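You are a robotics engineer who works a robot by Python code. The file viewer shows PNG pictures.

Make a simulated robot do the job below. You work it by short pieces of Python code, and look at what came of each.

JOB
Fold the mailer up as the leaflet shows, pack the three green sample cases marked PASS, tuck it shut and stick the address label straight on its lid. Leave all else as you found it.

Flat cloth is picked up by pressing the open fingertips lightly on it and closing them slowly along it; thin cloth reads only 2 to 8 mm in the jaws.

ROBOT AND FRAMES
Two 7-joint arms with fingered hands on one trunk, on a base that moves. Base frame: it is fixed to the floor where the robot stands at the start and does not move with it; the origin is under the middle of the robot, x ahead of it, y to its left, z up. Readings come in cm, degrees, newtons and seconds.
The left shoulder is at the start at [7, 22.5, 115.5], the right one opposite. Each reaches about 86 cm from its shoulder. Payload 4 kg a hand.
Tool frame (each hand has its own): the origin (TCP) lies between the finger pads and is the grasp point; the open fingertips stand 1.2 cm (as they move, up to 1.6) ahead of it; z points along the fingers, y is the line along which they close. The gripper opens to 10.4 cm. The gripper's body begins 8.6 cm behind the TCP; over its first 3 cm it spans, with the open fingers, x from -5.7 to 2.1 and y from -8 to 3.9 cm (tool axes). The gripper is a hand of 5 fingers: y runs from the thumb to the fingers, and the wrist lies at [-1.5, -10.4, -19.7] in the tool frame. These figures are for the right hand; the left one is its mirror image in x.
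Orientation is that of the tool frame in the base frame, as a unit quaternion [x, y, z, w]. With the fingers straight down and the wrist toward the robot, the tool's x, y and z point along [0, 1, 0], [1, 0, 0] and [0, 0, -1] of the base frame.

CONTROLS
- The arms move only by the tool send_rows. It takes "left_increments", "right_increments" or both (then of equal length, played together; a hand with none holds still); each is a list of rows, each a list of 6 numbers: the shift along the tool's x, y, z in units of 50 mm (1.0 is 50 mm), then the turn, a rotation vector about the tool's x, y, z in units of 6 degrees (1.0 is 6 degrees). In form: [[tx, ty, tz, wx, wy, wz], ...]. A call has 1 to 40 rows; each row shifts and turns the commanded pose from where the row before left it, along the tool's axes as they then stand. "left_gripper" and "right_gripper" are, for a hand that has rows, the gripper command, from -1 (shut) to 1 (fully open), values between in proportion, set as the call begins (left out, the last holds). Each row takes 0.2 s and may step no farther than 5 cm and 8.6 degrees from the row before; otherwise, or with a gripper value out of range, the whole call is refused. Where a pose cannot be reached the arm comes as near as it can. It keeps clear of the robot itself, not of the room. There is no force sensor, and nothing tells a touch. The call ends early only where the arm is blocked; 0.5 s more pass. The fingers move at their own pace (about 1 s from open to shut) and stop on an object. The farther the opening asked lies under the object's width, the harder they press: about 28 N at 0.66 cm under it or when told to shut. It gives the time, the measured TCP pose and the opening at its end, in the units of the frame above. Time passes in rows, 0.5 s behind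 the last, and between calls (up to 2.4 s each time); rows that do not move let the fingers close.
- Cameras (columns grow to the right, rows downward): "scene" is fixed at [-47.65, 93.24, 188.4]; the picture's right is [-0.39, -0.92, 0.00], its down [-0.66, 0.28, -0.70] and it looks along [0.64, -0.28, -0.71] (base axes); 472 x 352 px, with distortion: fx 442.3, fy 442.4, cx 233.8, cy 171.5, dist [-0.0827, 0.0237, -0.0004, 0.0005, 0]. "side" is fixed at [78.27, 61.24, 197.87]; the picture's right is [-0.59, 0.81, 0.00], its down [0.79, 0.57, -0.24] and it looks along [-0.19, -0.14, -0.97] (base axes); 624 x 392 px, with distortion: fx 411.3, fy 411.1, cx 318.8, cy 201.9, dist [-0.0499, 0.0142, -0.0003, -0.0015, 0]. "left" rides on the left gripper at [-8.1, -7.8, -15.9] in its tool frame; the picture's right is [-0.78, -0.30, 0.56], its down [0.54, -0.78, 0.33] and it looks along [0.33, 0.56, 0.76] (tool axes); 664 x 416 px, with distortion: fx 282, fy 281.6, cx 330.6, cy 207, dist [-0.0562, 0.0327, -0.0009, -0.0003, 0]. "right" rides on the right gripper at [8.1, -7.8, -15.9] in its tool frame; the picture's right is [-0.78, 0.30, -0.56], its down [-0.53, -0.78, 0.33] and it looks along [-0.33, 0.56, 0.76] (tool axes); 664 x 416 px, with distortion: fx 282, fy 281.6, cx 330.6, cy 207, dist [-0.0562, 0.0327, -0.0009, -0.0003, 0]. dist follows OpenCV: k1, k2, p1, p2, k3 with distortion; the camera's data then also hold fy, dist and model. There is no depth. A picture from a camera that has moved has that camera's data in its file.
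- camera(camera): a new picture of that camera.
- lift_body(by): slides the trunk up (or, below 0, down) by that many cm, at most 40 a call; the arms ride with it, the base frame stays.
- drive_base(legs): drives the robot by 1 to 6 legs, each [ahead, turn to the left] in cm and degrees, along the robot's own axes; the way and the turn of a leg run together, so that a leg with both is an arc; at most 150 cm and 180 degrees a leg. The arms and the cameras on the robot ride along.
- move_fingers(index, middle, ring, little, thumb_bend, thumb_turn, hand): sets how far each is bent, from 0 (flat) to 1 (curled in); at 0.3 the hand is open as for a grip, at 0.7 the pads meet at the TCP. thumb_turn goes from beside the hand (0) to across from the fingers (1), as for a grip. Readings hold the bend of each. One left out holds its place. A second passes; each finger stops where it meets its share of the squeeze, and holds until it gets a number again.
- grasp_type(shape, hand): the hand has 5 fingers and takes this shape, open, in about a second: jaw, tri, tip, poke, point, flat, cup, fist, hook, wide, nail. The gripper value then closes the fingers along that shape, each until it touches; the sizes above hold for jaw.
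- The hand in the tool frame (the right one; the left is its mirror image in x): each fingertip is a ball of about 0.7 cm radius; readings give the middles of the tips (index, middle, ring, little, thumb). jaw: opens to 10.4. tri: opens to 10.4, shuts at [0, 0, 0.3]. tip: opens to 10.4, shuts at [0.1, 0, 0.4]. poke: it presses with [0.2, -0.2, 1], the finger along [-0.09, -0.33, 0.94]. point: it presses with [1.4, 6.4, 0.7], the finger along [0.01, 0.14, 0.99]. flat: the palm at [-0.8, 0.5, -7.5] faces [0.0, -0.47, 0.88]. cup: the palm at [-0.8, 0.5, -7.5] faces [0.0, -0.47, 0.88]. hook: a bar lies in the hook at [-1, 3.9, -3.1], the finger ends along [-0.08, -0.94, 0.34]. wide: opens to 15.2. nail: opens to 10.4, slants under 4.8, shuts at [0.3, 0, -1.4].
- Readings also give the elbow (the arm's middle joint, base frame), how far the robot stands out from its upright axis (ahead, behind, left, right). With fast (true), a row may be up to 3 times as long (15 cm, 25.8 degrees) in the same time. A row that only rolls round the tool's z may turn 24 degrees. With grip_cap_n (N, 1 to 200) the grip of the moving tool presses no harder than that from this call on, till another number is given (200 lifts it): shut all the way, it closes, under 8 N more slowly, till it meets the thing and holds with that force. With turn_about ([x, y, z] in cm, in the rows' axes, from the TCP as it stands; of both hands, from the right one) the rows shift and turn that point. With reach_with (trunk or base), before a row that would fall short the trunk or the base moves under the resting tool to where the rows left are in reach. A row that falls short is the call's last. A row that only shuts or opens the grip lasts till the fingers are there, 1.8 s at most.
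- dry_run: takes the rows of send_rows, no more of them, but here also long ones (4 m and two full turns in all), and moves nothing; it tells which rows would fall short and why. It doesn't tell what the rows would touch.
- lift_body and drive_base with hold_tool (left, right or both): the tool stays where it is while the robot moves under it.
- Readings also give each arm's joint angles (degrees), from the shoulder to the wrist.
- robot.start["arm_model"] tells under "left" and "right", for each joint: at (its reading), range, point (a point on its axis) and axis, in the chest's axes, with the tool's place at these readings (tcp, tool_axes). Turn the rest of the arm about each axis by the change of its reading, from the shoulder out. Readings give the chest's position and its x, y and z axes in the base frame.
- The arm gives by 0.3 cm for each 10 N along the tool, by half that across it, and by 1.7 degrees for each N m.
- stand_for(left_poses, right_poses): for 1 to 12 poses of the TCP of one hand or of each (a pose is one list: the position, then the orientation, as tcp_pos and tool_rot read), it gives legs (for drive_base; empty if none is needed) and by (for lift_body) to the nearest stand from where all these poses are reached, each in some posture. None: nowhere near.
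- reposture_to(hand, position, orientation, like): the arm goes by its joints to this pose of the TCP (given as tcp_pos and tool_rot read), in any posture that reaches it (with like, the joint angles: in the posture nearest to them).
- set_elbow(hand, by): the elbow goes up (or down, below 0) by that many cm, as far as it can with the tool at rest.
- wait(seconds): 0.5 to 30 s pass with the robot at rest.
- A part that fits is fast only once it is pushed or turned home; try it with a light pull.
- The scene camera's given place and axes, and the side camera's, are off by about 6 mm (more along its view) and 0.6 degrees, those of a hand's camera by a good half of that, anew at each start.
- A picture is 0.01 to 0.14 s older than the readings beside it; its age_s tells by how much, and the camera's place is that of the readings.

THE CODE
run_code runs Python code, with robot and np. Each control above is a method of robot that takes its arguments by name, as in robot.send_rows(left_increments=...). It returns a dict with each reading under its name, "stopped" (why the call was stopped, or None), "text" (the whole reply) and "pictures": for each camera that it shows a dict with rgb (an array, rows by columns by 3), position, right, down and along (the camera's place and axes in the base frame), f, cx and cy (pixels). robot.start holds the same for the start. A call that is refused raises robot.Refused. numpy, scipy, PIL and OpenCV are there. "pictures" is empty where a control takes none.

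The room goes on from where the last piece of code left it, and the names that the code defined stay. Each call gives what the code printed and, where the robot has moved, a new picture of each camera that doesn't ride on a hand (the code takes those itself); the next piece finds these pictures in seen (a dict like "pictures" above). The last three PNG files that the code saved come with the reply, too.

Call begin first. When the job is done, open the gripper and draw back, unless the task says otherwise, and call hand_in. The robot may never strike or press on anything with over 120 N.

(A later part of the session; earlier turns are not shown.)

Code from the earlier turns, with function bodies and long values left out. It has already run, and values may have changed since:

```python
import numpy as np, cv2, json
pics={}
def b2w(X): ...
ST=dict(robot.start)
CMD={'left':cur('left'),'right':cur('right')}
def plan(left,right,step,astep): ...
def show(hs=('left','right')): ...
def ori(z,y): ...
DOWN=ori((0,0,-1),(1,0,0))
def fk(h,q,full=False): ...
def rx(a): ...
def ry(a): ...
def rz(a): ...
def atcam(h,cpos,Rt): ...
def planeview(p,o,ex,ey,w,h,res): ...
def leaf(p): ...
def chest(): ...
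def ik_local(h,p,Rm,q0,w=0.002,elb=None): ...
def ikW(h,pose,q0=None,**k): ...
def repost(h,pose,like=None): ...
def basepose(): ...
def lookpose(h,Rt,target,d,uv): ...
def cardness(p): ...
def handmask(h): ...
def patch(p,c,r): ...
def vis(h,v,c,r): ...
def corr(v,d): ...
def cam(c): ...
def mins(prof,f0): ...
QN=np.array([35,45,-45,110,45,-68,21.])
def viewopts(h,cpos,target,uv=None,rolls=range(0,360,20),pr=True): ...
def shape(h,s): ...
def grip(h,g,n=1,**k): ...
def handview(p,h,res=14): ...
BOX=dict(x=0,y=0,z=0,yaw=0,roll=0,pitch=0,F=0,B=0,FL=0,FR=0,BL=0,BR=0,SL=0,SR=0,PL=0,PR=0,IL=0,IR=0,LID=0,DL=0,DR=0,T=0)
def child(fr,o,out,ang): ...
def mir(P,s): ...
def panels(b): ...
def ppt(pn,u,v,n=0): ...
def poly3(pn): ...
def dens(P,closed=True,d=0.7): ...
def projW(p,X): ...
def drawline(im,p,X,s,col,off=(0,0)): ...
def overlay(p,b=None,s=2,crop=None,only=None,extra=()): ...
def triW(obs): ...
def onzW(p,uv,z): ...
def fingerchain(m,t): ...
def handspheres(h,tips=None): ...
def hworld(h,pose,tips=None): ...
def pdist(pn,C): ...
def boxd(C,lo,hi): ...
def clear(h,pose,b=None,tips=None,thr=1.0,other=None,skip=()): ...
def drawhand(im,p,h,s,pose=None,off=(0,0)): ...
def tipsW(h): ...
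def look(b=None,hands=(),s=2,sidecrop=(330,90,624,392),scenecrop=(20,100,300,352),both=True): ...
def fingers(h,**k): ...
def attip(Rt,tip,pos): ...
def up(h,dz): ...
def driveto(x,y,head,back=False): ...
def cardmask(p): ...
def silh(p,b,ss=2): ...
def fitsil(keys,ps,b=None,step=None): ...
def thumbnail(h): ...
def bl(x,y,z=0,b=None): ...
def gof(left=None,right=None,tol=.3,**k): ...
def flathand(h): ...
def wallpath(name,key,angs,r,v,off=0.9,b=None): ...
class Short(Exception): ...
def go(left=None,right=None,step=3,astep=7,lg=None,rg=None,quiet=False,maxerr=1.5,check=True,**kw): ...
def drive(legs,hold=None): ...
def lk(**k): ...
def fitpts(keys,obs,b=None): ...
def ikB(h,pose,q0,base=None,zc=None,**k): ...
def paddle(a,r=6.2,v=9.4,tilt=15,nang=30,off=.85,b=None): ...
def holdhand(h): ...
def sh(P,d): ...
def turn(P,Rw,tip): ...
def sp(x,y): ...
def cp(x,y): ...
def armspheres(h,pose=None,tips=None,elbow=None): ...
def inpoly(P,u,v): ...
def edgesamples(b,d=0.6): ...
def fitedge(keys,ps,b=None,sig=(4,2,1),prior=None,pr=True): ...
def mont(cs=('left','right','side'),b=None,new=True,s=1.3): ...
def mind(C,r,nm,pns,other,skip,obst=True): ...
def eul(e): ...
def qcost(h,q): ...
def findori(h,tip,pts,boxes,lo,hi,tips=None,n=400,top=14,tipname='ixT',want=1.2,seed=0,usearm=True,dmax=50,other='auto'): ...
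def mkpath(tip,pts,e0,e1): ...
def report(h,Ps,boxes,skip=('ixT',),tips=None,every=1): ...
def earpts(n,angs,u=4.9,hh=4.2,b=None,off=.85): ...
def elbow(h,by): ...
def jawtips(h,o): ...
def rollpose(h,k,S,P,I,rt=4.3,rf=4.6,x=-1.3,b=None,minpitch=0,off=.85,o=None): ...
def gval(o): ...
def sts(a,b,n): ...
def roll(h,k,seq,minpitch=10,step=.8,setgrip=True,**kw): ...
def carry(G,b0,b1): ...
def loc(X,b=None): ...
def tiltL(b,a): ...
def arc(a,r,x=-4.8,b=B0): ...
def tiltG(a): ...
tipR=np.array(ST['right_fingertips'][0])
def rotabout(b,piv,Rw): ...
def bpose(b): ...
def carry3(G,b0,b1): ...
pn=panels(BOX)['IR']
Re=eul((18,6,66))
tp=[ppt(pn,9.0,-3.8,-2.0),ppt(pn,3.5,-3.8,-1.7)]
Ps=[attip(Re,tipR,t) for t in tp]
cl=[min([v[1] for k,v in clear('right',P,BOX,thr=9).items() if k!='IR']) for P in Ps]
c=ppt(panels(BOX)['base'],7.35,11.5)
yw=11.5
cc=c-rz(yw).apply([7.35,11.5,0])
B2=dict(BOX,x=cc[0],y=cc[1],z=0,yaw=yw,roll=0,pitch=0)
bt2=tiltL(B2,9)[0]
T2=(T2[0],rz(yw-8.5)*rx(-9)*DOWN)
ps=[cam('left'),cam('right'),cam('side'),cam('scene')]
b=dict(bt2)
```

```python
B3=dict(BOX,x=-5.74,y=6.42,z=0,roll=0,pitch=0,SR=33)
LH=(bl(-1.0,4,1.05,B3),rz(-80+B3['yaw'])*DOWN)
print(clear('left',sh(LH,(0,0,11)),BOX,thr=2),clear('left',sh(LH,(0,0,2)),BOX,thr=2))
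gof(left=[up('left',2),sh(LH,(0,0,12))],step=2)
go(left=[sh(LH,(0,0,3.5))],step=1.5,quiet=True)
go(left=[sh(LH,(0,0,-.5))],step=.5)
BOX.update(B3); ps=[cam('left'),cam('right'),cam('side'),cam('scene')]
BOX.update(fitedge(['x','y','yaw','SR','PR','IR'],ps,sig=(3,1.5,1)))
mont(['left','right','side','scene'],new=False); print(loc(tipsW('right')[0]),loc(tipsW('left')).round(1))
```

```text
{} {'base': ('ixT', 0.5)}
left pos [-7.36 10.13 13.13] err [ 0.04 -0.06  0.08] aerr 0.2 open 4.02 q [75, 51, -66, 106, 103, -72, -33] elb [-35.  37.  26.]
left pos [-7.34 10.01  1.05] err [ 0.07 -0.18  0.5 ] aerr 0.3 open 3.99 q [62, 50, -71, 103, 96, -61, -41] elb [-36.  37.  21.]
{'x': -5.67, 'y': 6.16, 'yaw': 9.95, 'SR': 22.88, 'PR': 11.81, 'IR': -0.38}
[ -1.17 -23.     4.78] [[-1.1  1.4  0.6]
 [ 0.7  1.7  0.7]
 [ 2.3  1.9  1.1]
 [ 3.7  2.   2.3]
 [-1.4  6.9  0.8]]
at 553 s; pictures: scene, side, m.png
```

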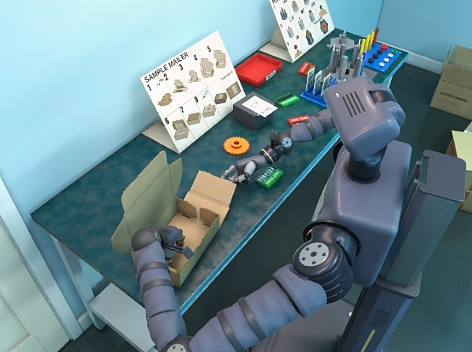

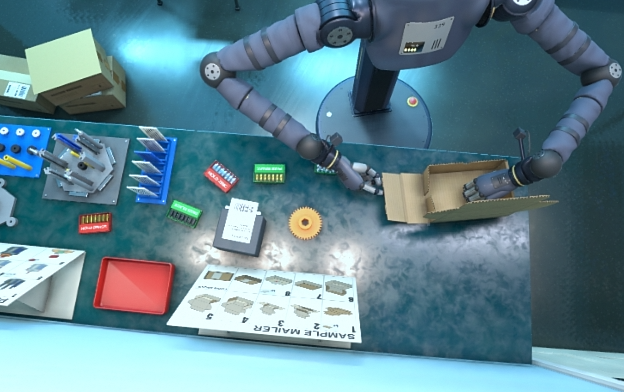

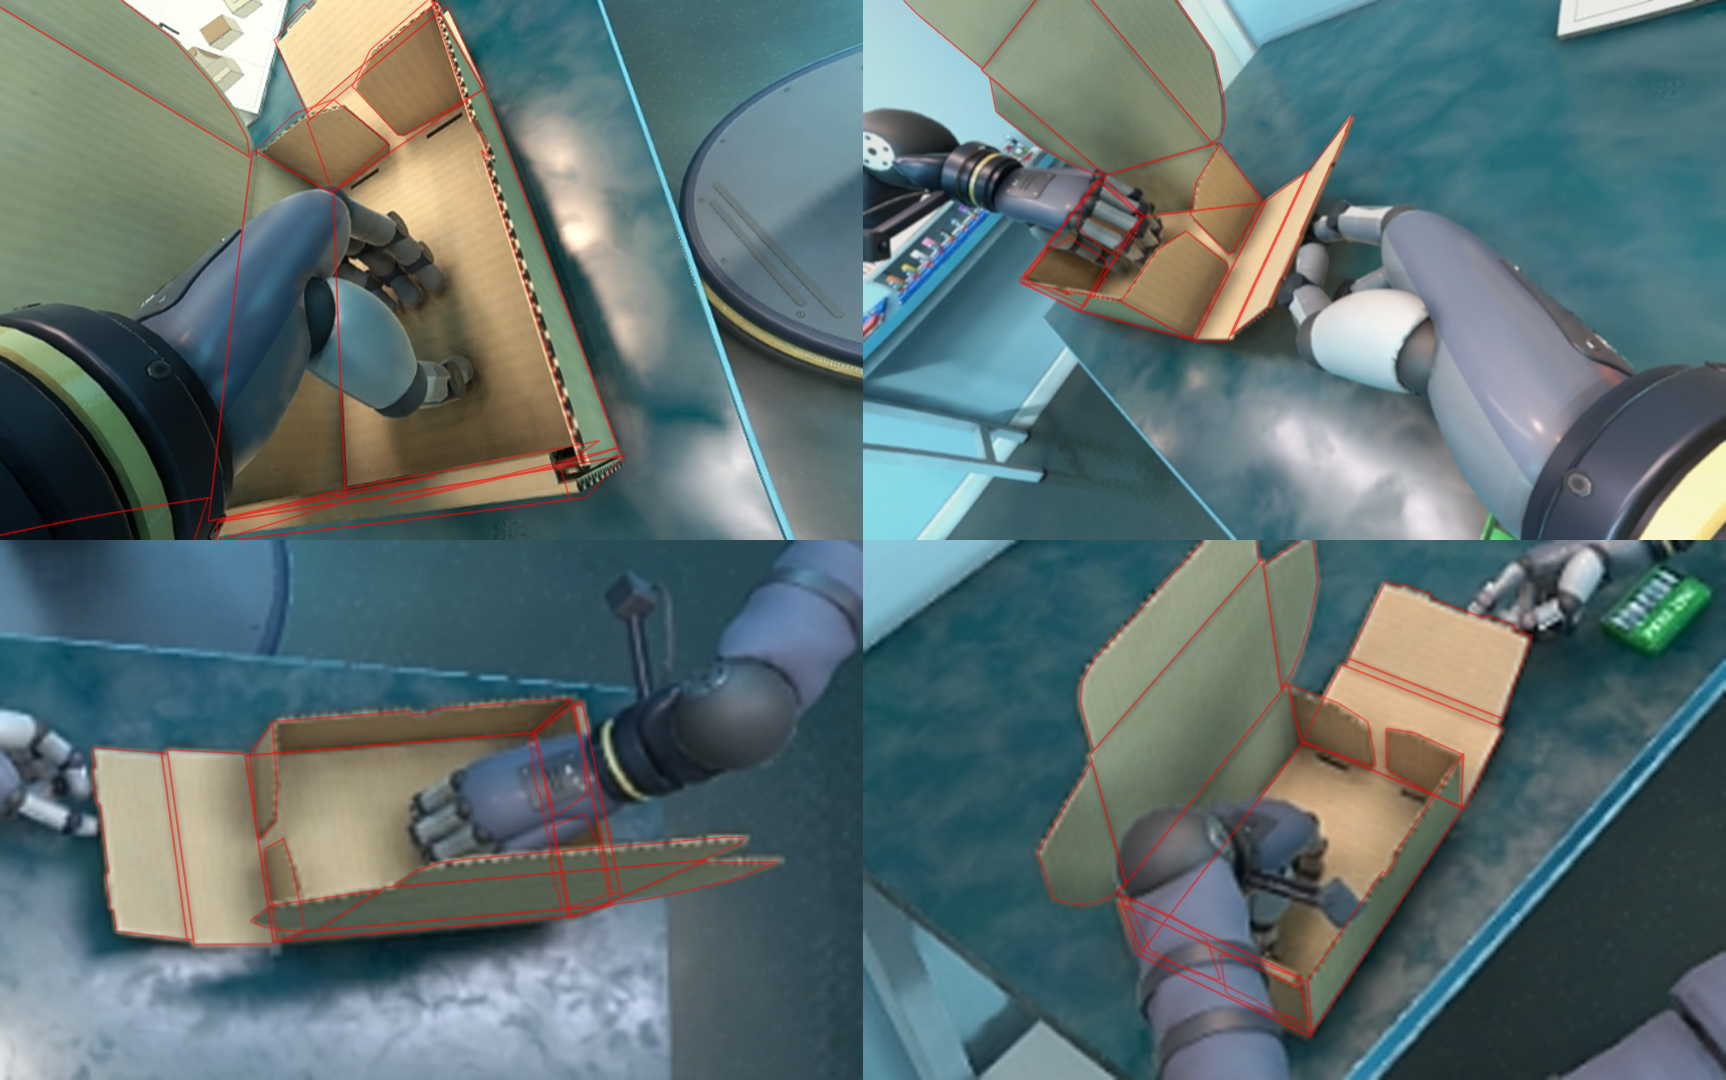

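```python
def flap(S,P,I): return dict(BOX,SR=S,PR=P,IR=I)
seq=[((35,12,2),'IR',2.8),((50,12,2),'IR',1.5),((65,8,2),'IR',.3),((78,3,0),'SR',6.6),((88,3,0),'SR',6.2)]
Ps=[];bs=[]
for s,n,u in seq:
    b=flap(*s); pn=panels(b)[n]; v=-1.5*np.sign(pn[0][2]@rz(BOX['yaw']).apply([1,0,0]))
    Ps.append(attip(eul((18,4,68)),tipR,ppt(pn,u,v,-.88))); bs.append(b)
    print(s,loc(ppt(pn,u,v,-.88)).round(1),clear('right',Ps[-1],b,thr=1.5,other=armspheres('left')))
go(right=Ps,step=.8)
BOX.update(bs[-1]); ps=[cam('left'),cam('right'),cam('side'),cam('scene')]
BOX.update(fitedge(['x','y','yaw','SR','PR','IR','FR','BR'],ps,sig=(2,1)))
mont(['left','right','side','scene'],new=False)
```

```text
(35, 12, 2) [ -1.5 -20.4   6.2] {'IR': ('ixT', 0.3)}
(50, 12, 2) [ -1.5 -17.9   7.1] {'PR': ('ixT', 1.1), 'IR': ('ixT', 0.3)}
(65, 8, 2) [ -1.5 -15.7   7.2] {'SR': ('ixT', 0.7), 'PR': ('ixT', 0.3), 'IR': ('ixT', 0.3)}
(78, 3, 0) [ -1.5 -13.7   6.3] {'FR': ('ixT', 1.5), 'SR': ('ixT', 0.3), 'PR': ('ixT', 0.5), 'IR': ('ixT', 1.0)}
(88, 3, 0) [ -1.5 -12.6   6.2] {'FR': ('ixT', 0.3), 'SR': ('ixT', 0.3), 'PR': ('ixT', 0.7), 'IR': ('ixT', 1.3)}
right pos [-10.77  -9.12   5.39] err [ 0.04 -0.1   0.11] aerr 0.4 open 9.6 q [8, 51, -37, 130, 49, -28, 75] elb [-28. -58.   9.]
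{'x': -5.71, 'y': 6.35, 'yaw': 10.05, 'SR': 82.0, 'PR': 6.0, 'IR': 0.0, 'FR': 92.0, 'BR': 90.56}
at 557 s; pictures: scene, side, m.png
```

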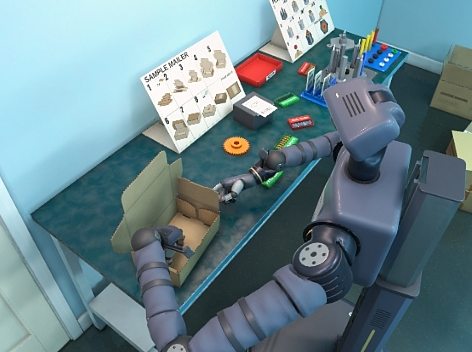

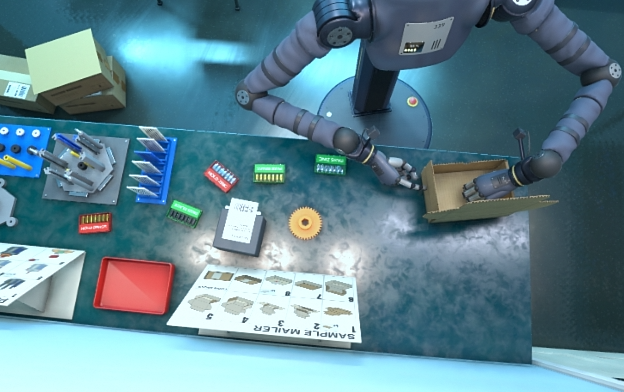

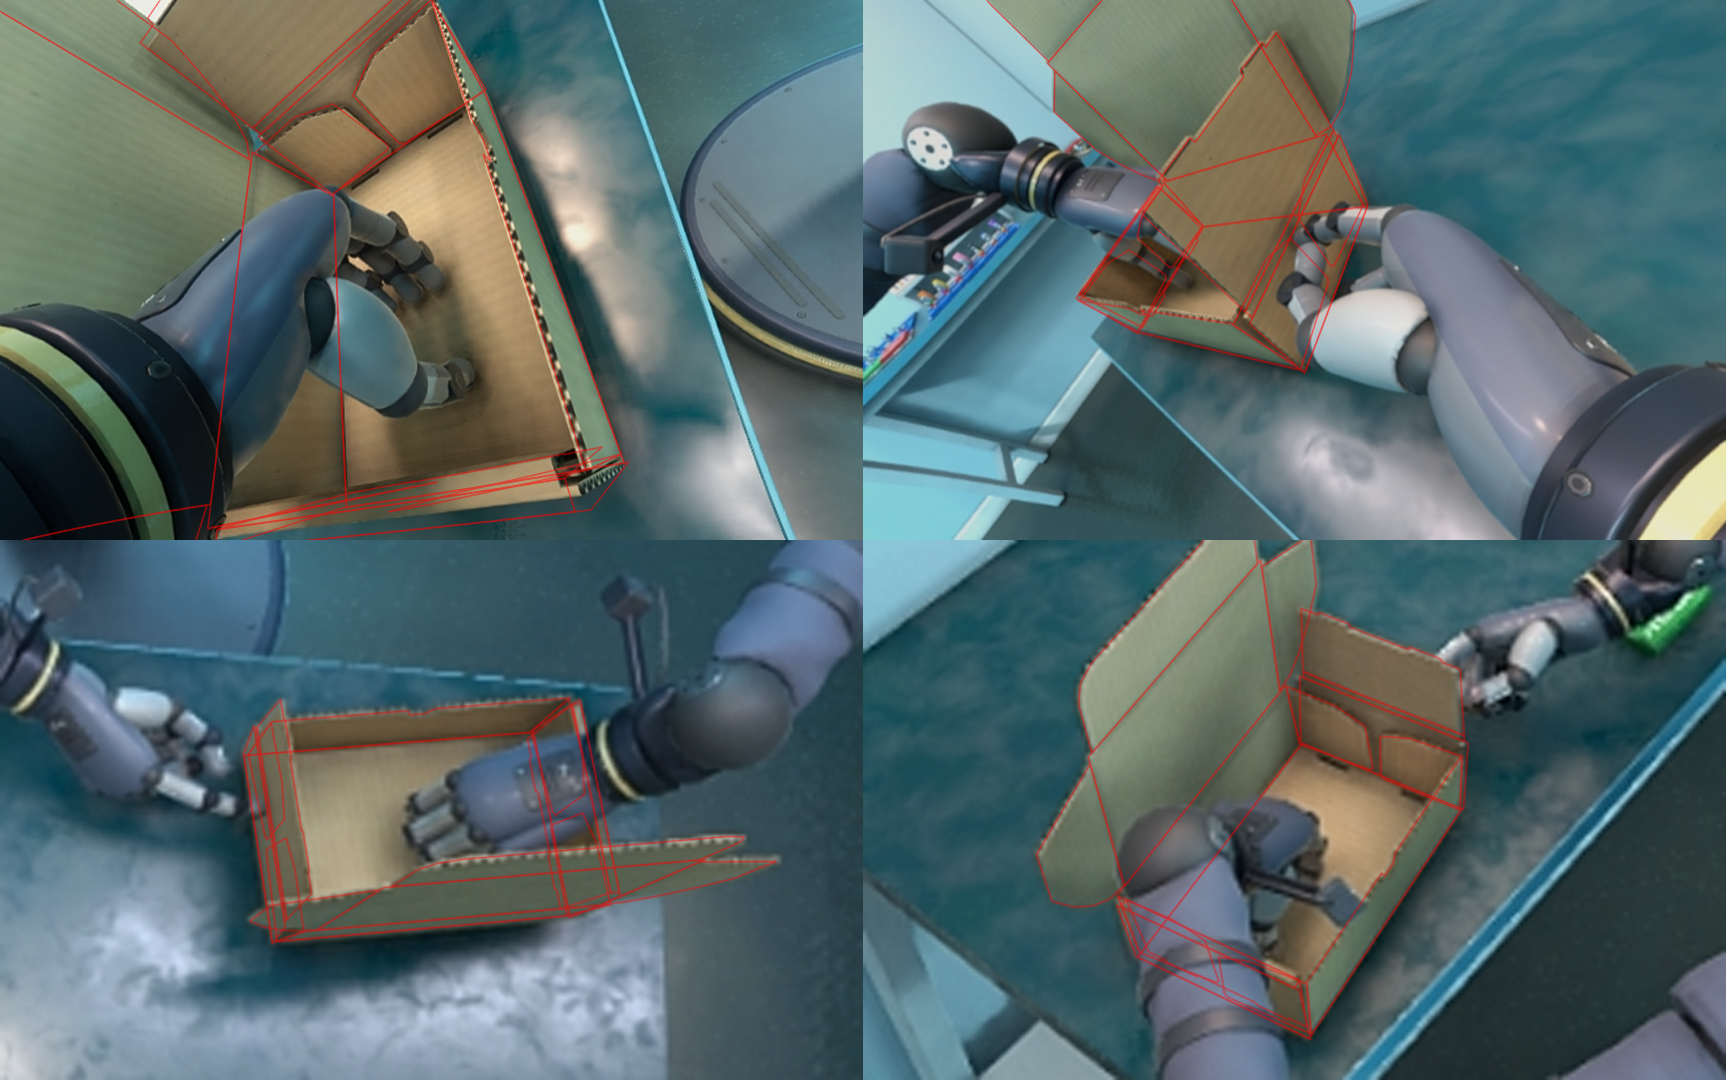

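```python
inw=rz(BOX['yaw']).apply([0,1,0])
go(right=sh(CMD['right'],inw*.6),step=.4,quiet=True)
go(right=[Ps[3],Ps[2],Ps[1],sh(Ps[0],-inw*1.5),sh(Ps[0],-inw*7+(0,0,1))],step=1.2,quiet=True)
go(right=sh(CMD['right'],(-1,-1,6)),step=2)
shape('right','jaw'); grip('right',gval(8.3),3)
ps=[cam('left'),cam('right'),cam('side'),cam('scene')]
BOX.update(SR=50,PR=3); BOX.update(fitedge(['SR','PR'],ps,sig=(5,3,1))); BOX.update(fitedge(['x','y','yaw','SR','PR','IR','FR','BR','F','B','LID'],ps,sig=(1.5,1)))
mont(['left','right','side','scene'],new=False)
```

```text
right pos [ -9.32 -24.66  12.31] err [-0.08 -0.09  0.03] aerr 0.1 open 9.6 q [-50, 77, 29, 132, 129, -22, 14] elb [-34. -67.  25.]
{'SR': 42.88, 'PR': 27.0}
{'x': -5.6, 'y': 6.07, 'yaw': 10.2, 'SR': 44.38, 'PR': 26.25, 'IR': -0.75, 'FR': 104.75, 'BR': 89.81, 'F': 87.12, 'B': 85.01, 'LID': 5.06}
at 565 s; pictures: scene, side, m.png
```

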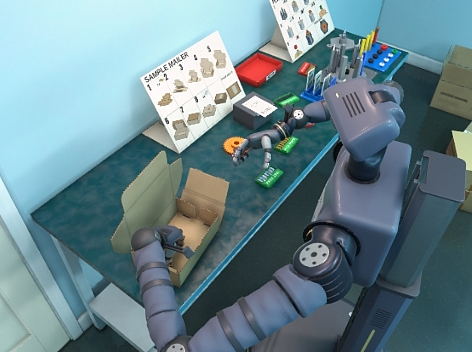

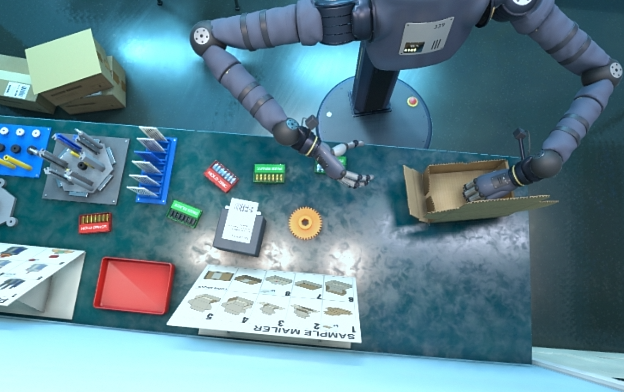

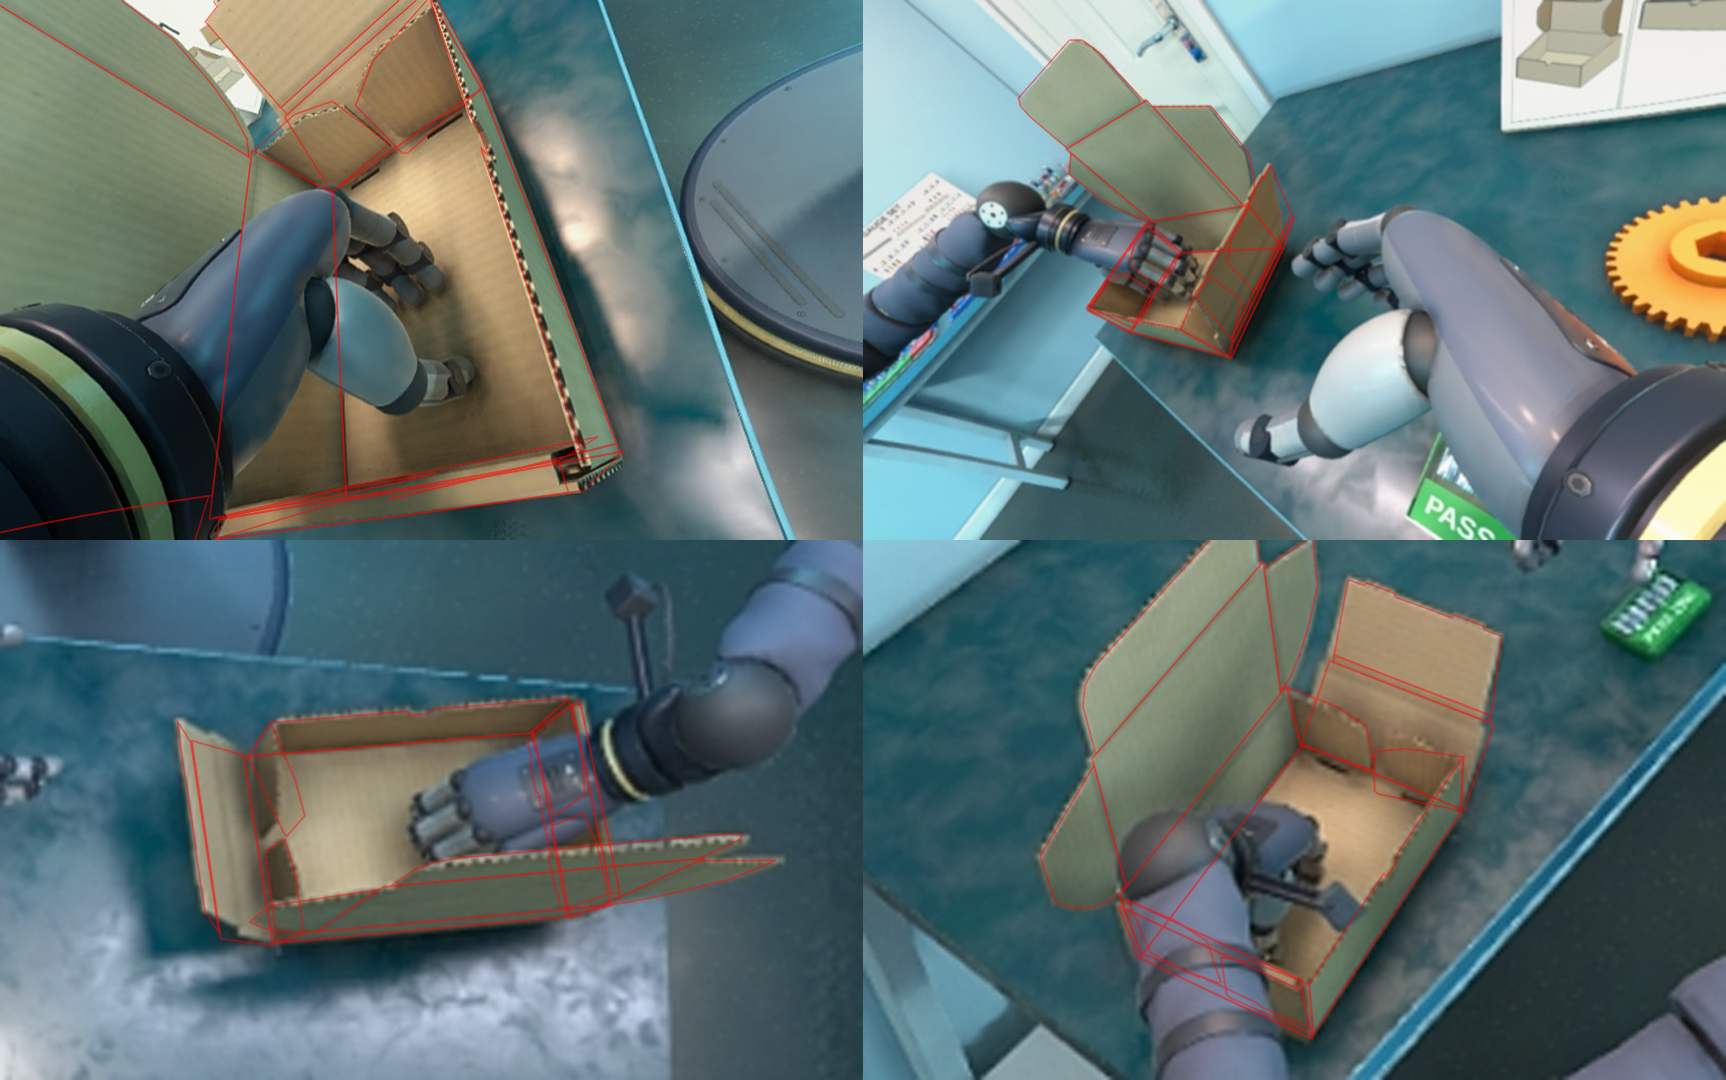

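```python
BOX.update(SR=57,PR=4,IR=0,FR=88,BR=89); BOX.update(fitedge(['SR','PR','x','y','yaw'],ps,sig=(1.5,1)))
mont(['left','right','side','scene'],new=False)
oth=armspheres('left'); q=QN.copy()
for s in [(50,4,0),(58,5,2),(65,16,14),(89,16,14),(89,30,28),(89,48,42),(89,65,55),(89,79,67),(89,88,78),(89.5,90,90)]:
    P,oo,b,pt=rollpose('right','R',*s,minpitch=32); q,e=ikW('right',P,q0=q,w=1e-3)
    print(s,loc(P[0]).round(1),round(oo,1),round(pt),clear('right',P,b,jawtips('right',min(oo,10.4)),thr=1.5,other=oth),q.round(), 'L',mind(*oth,{'I':panels(b)['IR']},None,(),obst=False))
```

```text
{'SR': 55.88, 'PR': 3.25, 'x': -5.6, 'y': 6.07, 'yaw': 10.05}
(50, 4, 0) [ -1.3 -22.8   5.4] 8.2 32 {'table': ('thT', 0.6), 'gear': ('wrist', 0.2), 'IR': ('mi', -0.0)} [ 12.  16.   6.  92. 110. -89. -74.] L (15.41, 'I', 'ix')
(58, 5, 2) [ -1.3 -21.2   6.6] 8.2 32 {'gear': ('wrist', 1.5), 'IR': ('miT', 0.1)} [ 13.  15.   5.  95. 109. -88. -72.] L (14.58, 'I', 'ix')
(65, 16, 14) [ -1.3 -18.    7.9] 8.3 32 {'IR': ('miT', 0.1)} [ 14.  13.   2.  97. 106. -84. -69.] L (13.69, 'I', 'ix')
(89, 16, 14) [ -1.3 -12.8   8.4] 8.3 32 {'IR': ('miT', 0.1)} [ 15.   9.  -3.  99. 101. -80. -68.] L (9.3, 'I', 'ix')
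(89, 30, 28) [ -1.3 -10.7   7.3] 7.8 32 {'FR': ('thT', 0.8), 'SR': ('thT', 0.6), 'IR': ('miT', 0.1)} [ 15.   7.  -5.  97.  99. -78. -70.] L (5.69, 'I', 'ix')
(89, 48, 42) [-1.3 -9.7  6. ] 6.7 46 {'FR': ('thT', 0.4), 'BR': ('thT', 1.5), 'SR': ('thT', 0.2), 'IR': ('miT', 0.1)} [ 18.  10. -11. 101.  87. -78. -60.] L (3.32, 'I', 'ix')
(89, 65, 55) [-1.3 -9.7  4.8] 5.2 62 {'FR': ('thT', 0.3), 'BR': ('thT', 1.5), 'SR': ('thT', 0.2), 'IR': ('miT', 0.1)} [ 24.  12. -18. 104.  75. -83. -48.] L (3.61, 'I', 'ix')
(89, 79, 67) [ -1.3 -10.1   3.8] 3.5 76 {'FR': ('thT', 0.3), 'BR': ('thT', 1.5), 'SR': ('thT', 0.2), 'IR': ('ixT', 0.1)} [ 30.  13. -24. 105.  66. -89. -40.] L (6.33, 'I', 'ix')
(89, 88, 78) [ -1.3 -10.7   3.3] 2.0 88 {'FR': ('thT', 0.3), 'BR': ('thT', 1.4), 'SR': ('thT', 0.2), 'IR': ('ixT', 0.1)} [ 36.  12. -30. 104.  60. -96. -34.] L (8.74, 'I', 'ix')
(89.5, 90, 90) [ -1.3 -11.2   3.1] 1.0 97 {'FR': ('thT', 0.2), 'BR': ('riT', 0.7), 'SR': ('thT', 0.1), 'PR': ('th', 1.1), 'IR': ('ixT', 0.1)} [  40.   11.  -35.  102.   56. -101.  -31.] L (9.68, 'I', 'ix')
at 565 s; pictures: m.png
```

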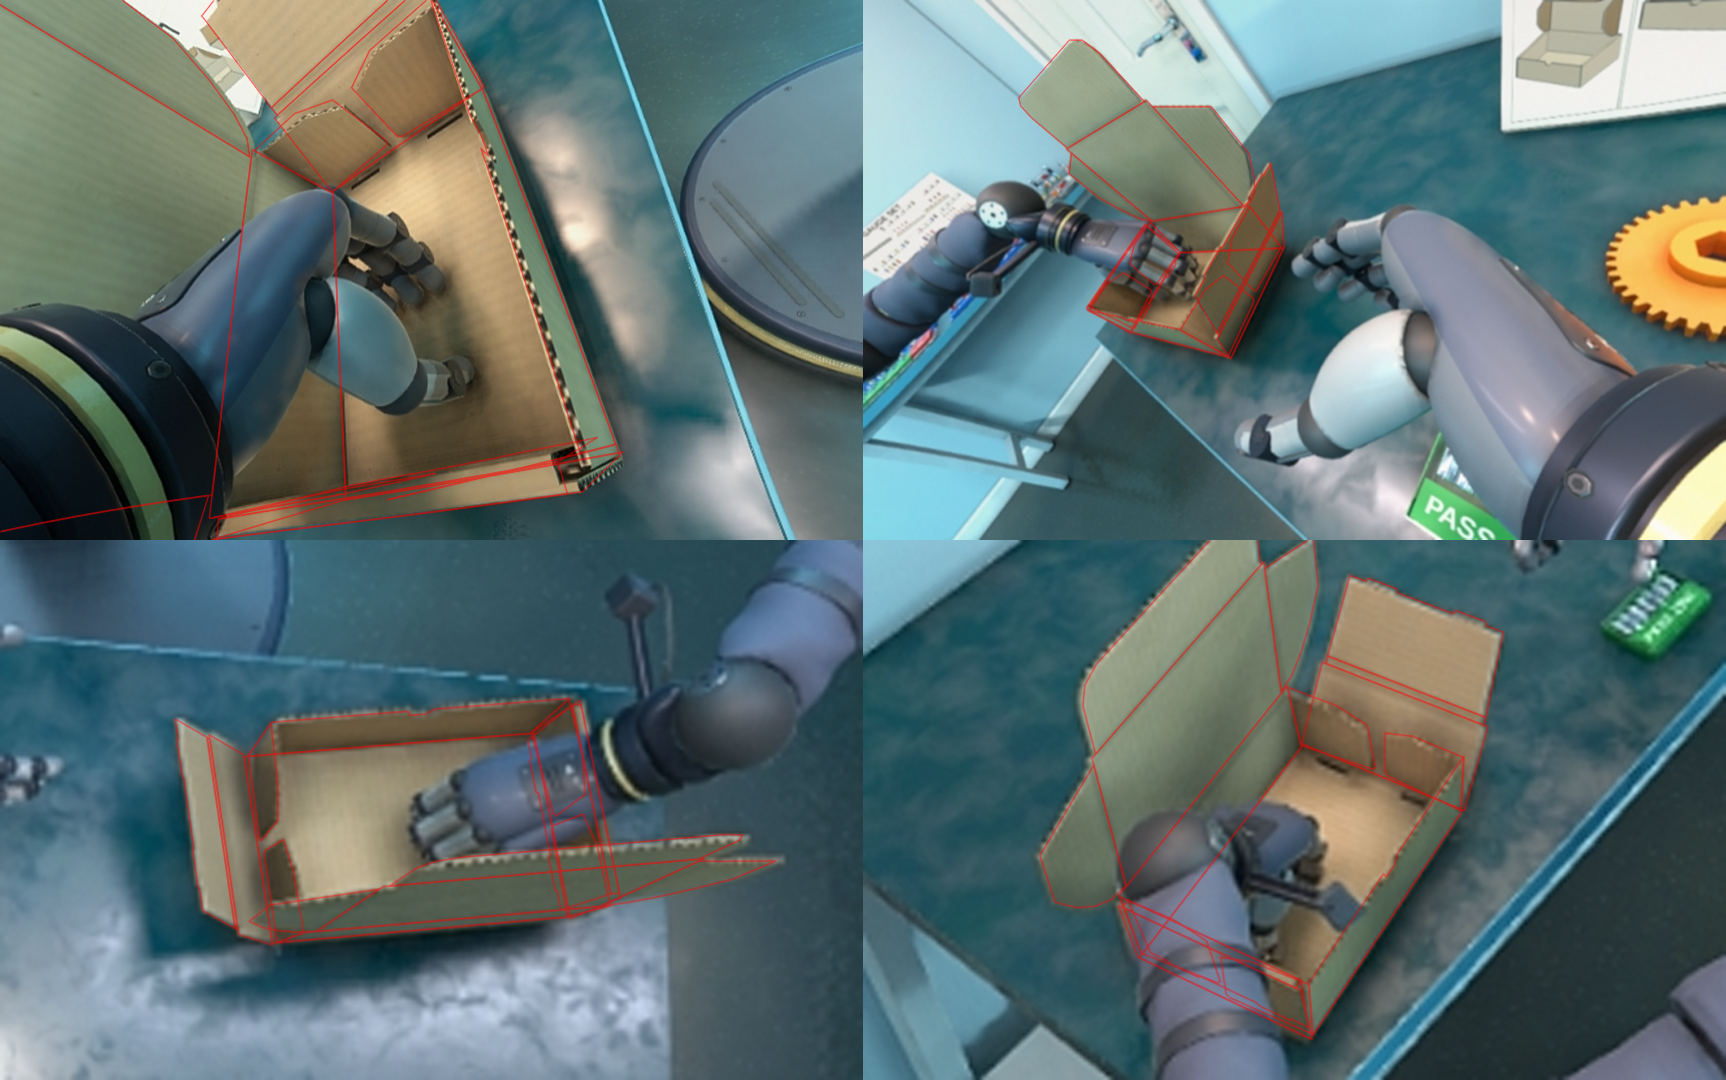

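```python
P0,oo,b,pt=rollpose('right','R',56,3,0,minpitch=40,rf=5.4,o=8.3); A0=sh(P0,-inw*2.5+(0,0,-.3))
mid=sh(A0,-inw*2+(-2,0,5))
print(clear('right',A0,BOX,thr=3),clear('right',P0,BOX,thr=3))
path=plan(None,[mid,A0],3,7)['right']; print([mind(*hworld('right',P),panels(BOX),None,()) for P in path[::2]])
gof(right=[mid,A0])
mont(['right','side'])
```

```text
{'table': ('thT', 2.4), 'IR': ('mi', 2.3)} {'table': ('thT', 2.7), 'IR': ('mi', -0.1)}
[(7.49, 'IR', 'ixT'), (6.67, 'IR', 'ixT'), (5.98, 'IR', 'ixT'), (5.42, 'IR', 'ixT'), (4.94, 'IR', 'ixT'), (4.52, 'IR', 'ixT'), (4.1, 'IR', 'miT'), (2.3, 'IR', 'ixT')]
right pos [ -2.53 -19.03   7.1 ] err [-0.07  0.03  0.15] aerr 0.2 open 8.32 q [15, 39, -11, 97, 125, -74, -76] elb [-25. -53.   7.]
at 569 s; pictures: scene, side, m.png
```

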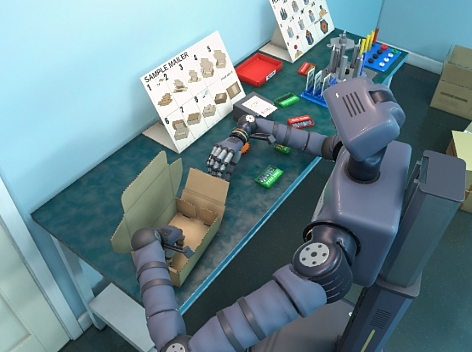

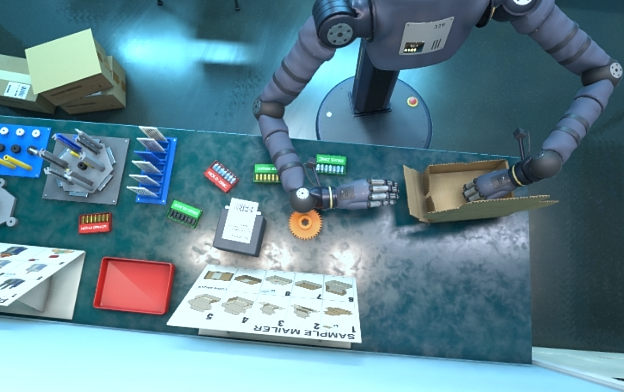

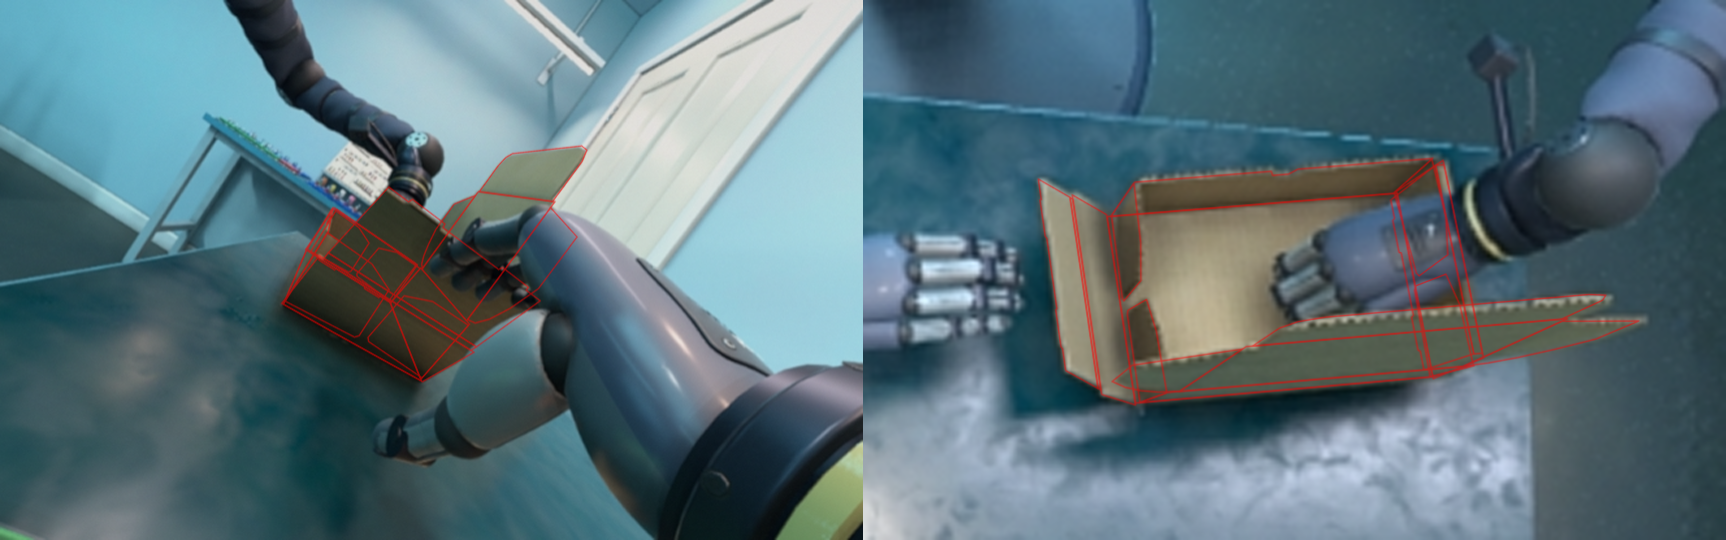

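```python
elbow('right',4)
go(right=[P0,rollpose('right','R',66,16,12,minpitch=36,rf=5.0,o=8.3)[0]],step=.8,astep=4,quiet=True)
roll('right','R',[(78,16,14),(89,16,14)],minpitch=30)
roll('right','R',[(89,30,28)],minpitch=25)
ps=[cam('left'),cam('right'),cam('side'),cam('scene')]
BOX.update(fitedge(['x','y','yaw','SR','PR','IR'],ps,sig=(2,1)))
mont(['left','right','side','scene'],new=False); show()
```

```text
None
right pos [ -2.51 -19.04   7.1 ] err [-0.05  0.02  0.15] aerr 0.4 open 8.32 q [18, 48, -22, 97, 135, -66, -82] elb [-24. -56.  10.]
[89 16 14] o want 8.3 is 8.25 err [ 0.06 -0.04  0.22] [22, 33, -29, 98, 130, -56, -82]
[89 30 28] o want 7.8 is 7.87 err [-0.03 -0.09  0.23] [22, 30, -31, 96, 129, -54, -84]
{'x': -5.6, 'y': 6.07, 'yaw': 10.05, 'SR': 92.75, 'PR': 20.25, 'IR': 26.88}
left pos [-7.3   9.86  1.16] err [ 0.1  -0.33  0.61] aerr 0.3 open 3.82 q [63, 50, -72, 103, 96, -60, -41] elb [-36.  37.  21.]
right pos [-5.08 -4.56  7.38] err [-0.03 -0.09  0.23] aerr 0.5 open 7.87 q [22, 30, -31, 96, 129, -54, -84] elb [-22. -47.   4.]
at 576 s; pictures: scene, side, m.png
```

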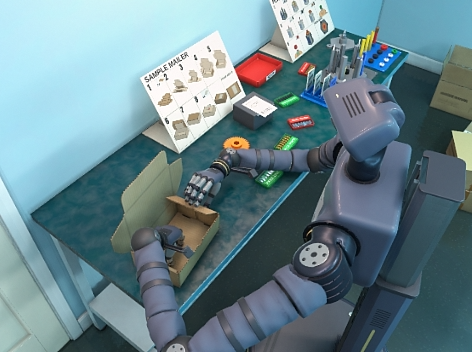

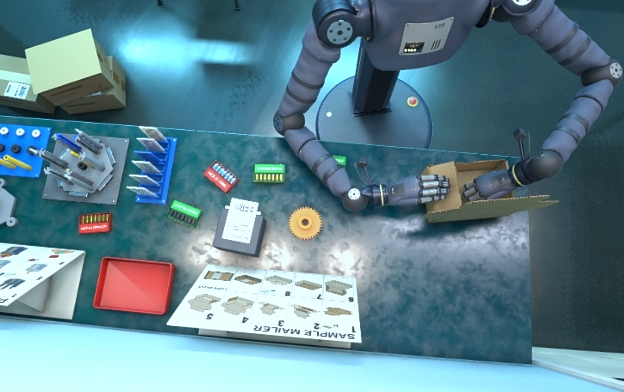

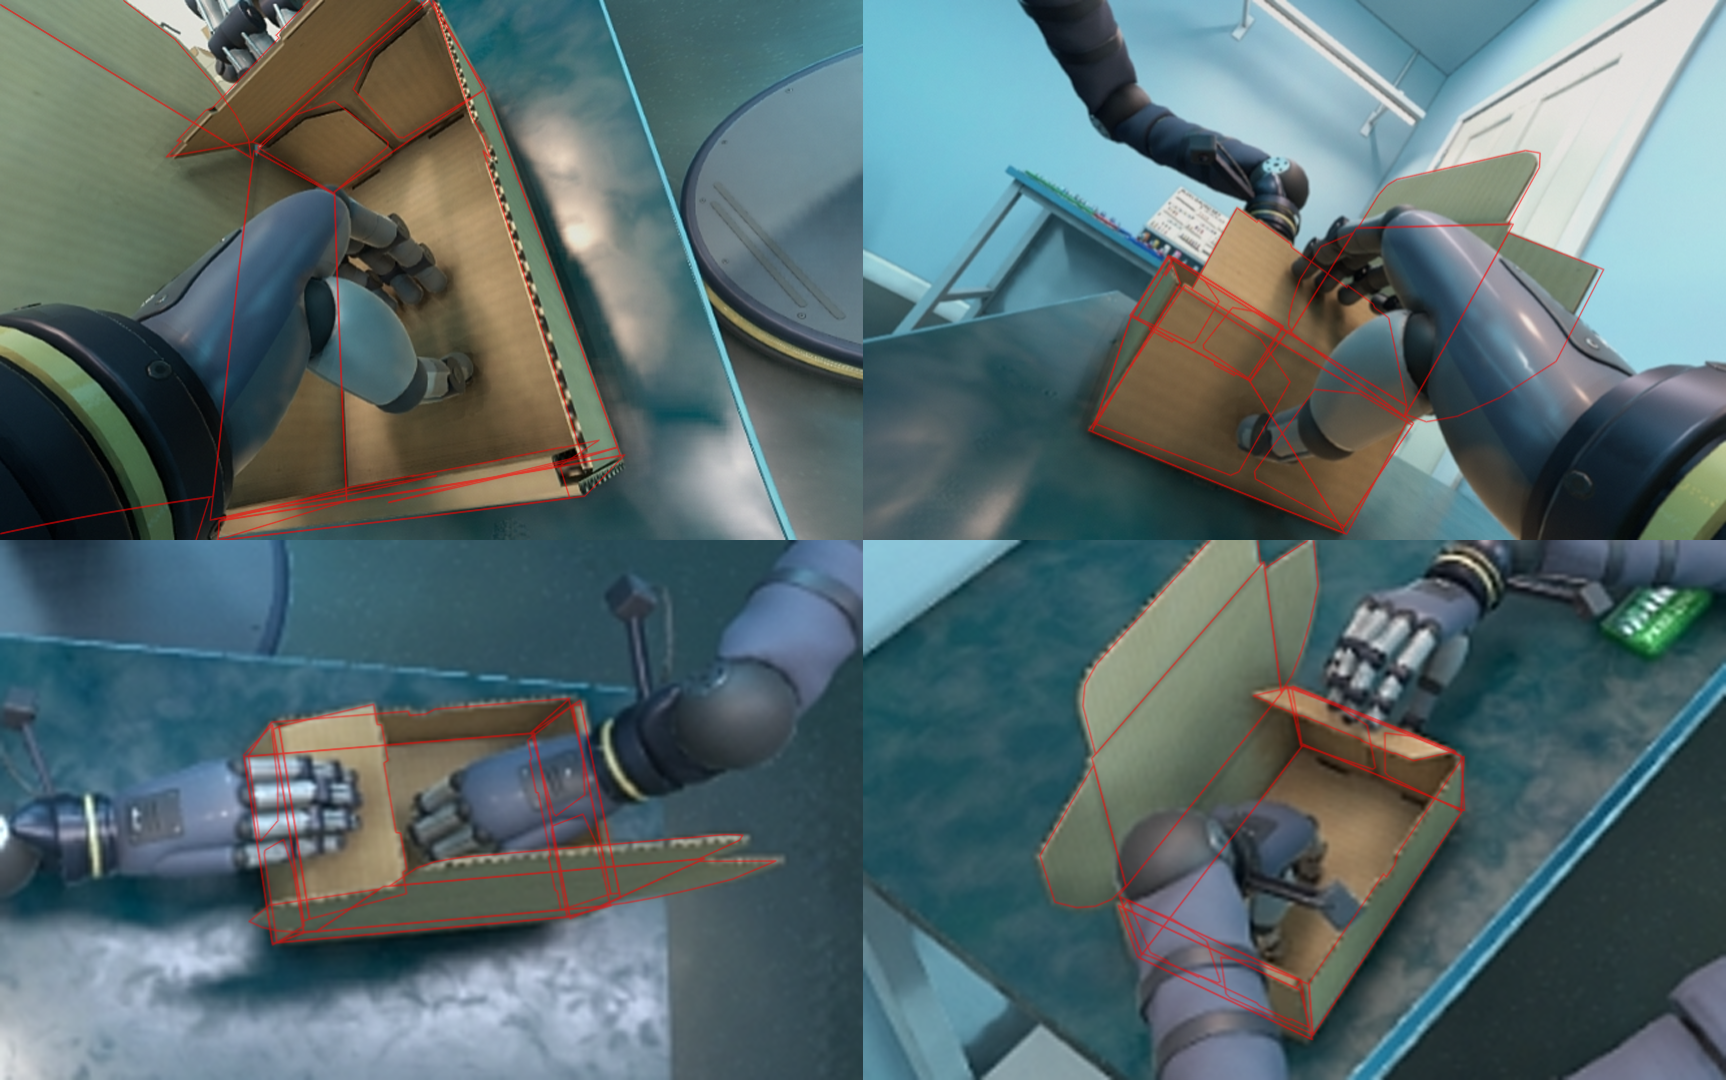

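```python
elbow('right',12)
for s in [(89,40,35),(89,48,42),(89,56,48),(89,65,55)]:
    roll('right','R',[s],minpitch=25); 
print(b2w(ST['right_elbow']))
ps=[cam('left'),cam('right'),cam('side'),cam('scene')]
BOX.update(fitedge(['x','y','yaw','SR','PR','IR'],ps,sig=(2,1)))
mont(['left','right','side','scene'],new=False); show()
```

```text
None
right pos [-5.08 -4.55  7.39] err [-0.03 -0.08  0.24] aerr 0.5 open 7.78 q [39, 44, -60, 96, 162, -42, -107] elb [-17. -52.  12.]
[89 40 35] o want 7.3 is 7.38 err [0.09 0.   0.24] [44, 45, -64, 99, 152, -37, -95]
[89 48 42] o want 6.7 is 6.78 err [-0.02 -0.05  0.16] [52, 46, -71, 102, 142, -33, -83]
[89 56 48] o want 6.1 is 5.9 err [-0.01  0.14  0.12] [60, 46, -79, 103, 135, -30, -73]
[89 65 55] o want 5.2 is 4.51 err [0.08 0.   0.09] [70, 45, -89, 105, 125, -28, -59]
[-10.24 -50.82  22.36]
{'x': -5.64, 'y': 6.41, 'yaw': 10.05, 'SR': 91.25, 'PR': 67.25, 'IR': 48.25}
left pos [-7.29 10.12  1.17] err [ 0.12 -0.07  0.62] aerr 0.4 open 3.99 q [63, 50, -72, 103, 96, -61, -41] elb [-36.  37.  21.]
right pos [-5.11 -3.68  4.87] err [0.08 0.   0.09] aerr 0.5 open 4.51 q [70, 45, -89, 105, 125, -28, -59] elb [-10. -51.  22.]
at 581 s; pictures: scene, side, m.png
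```

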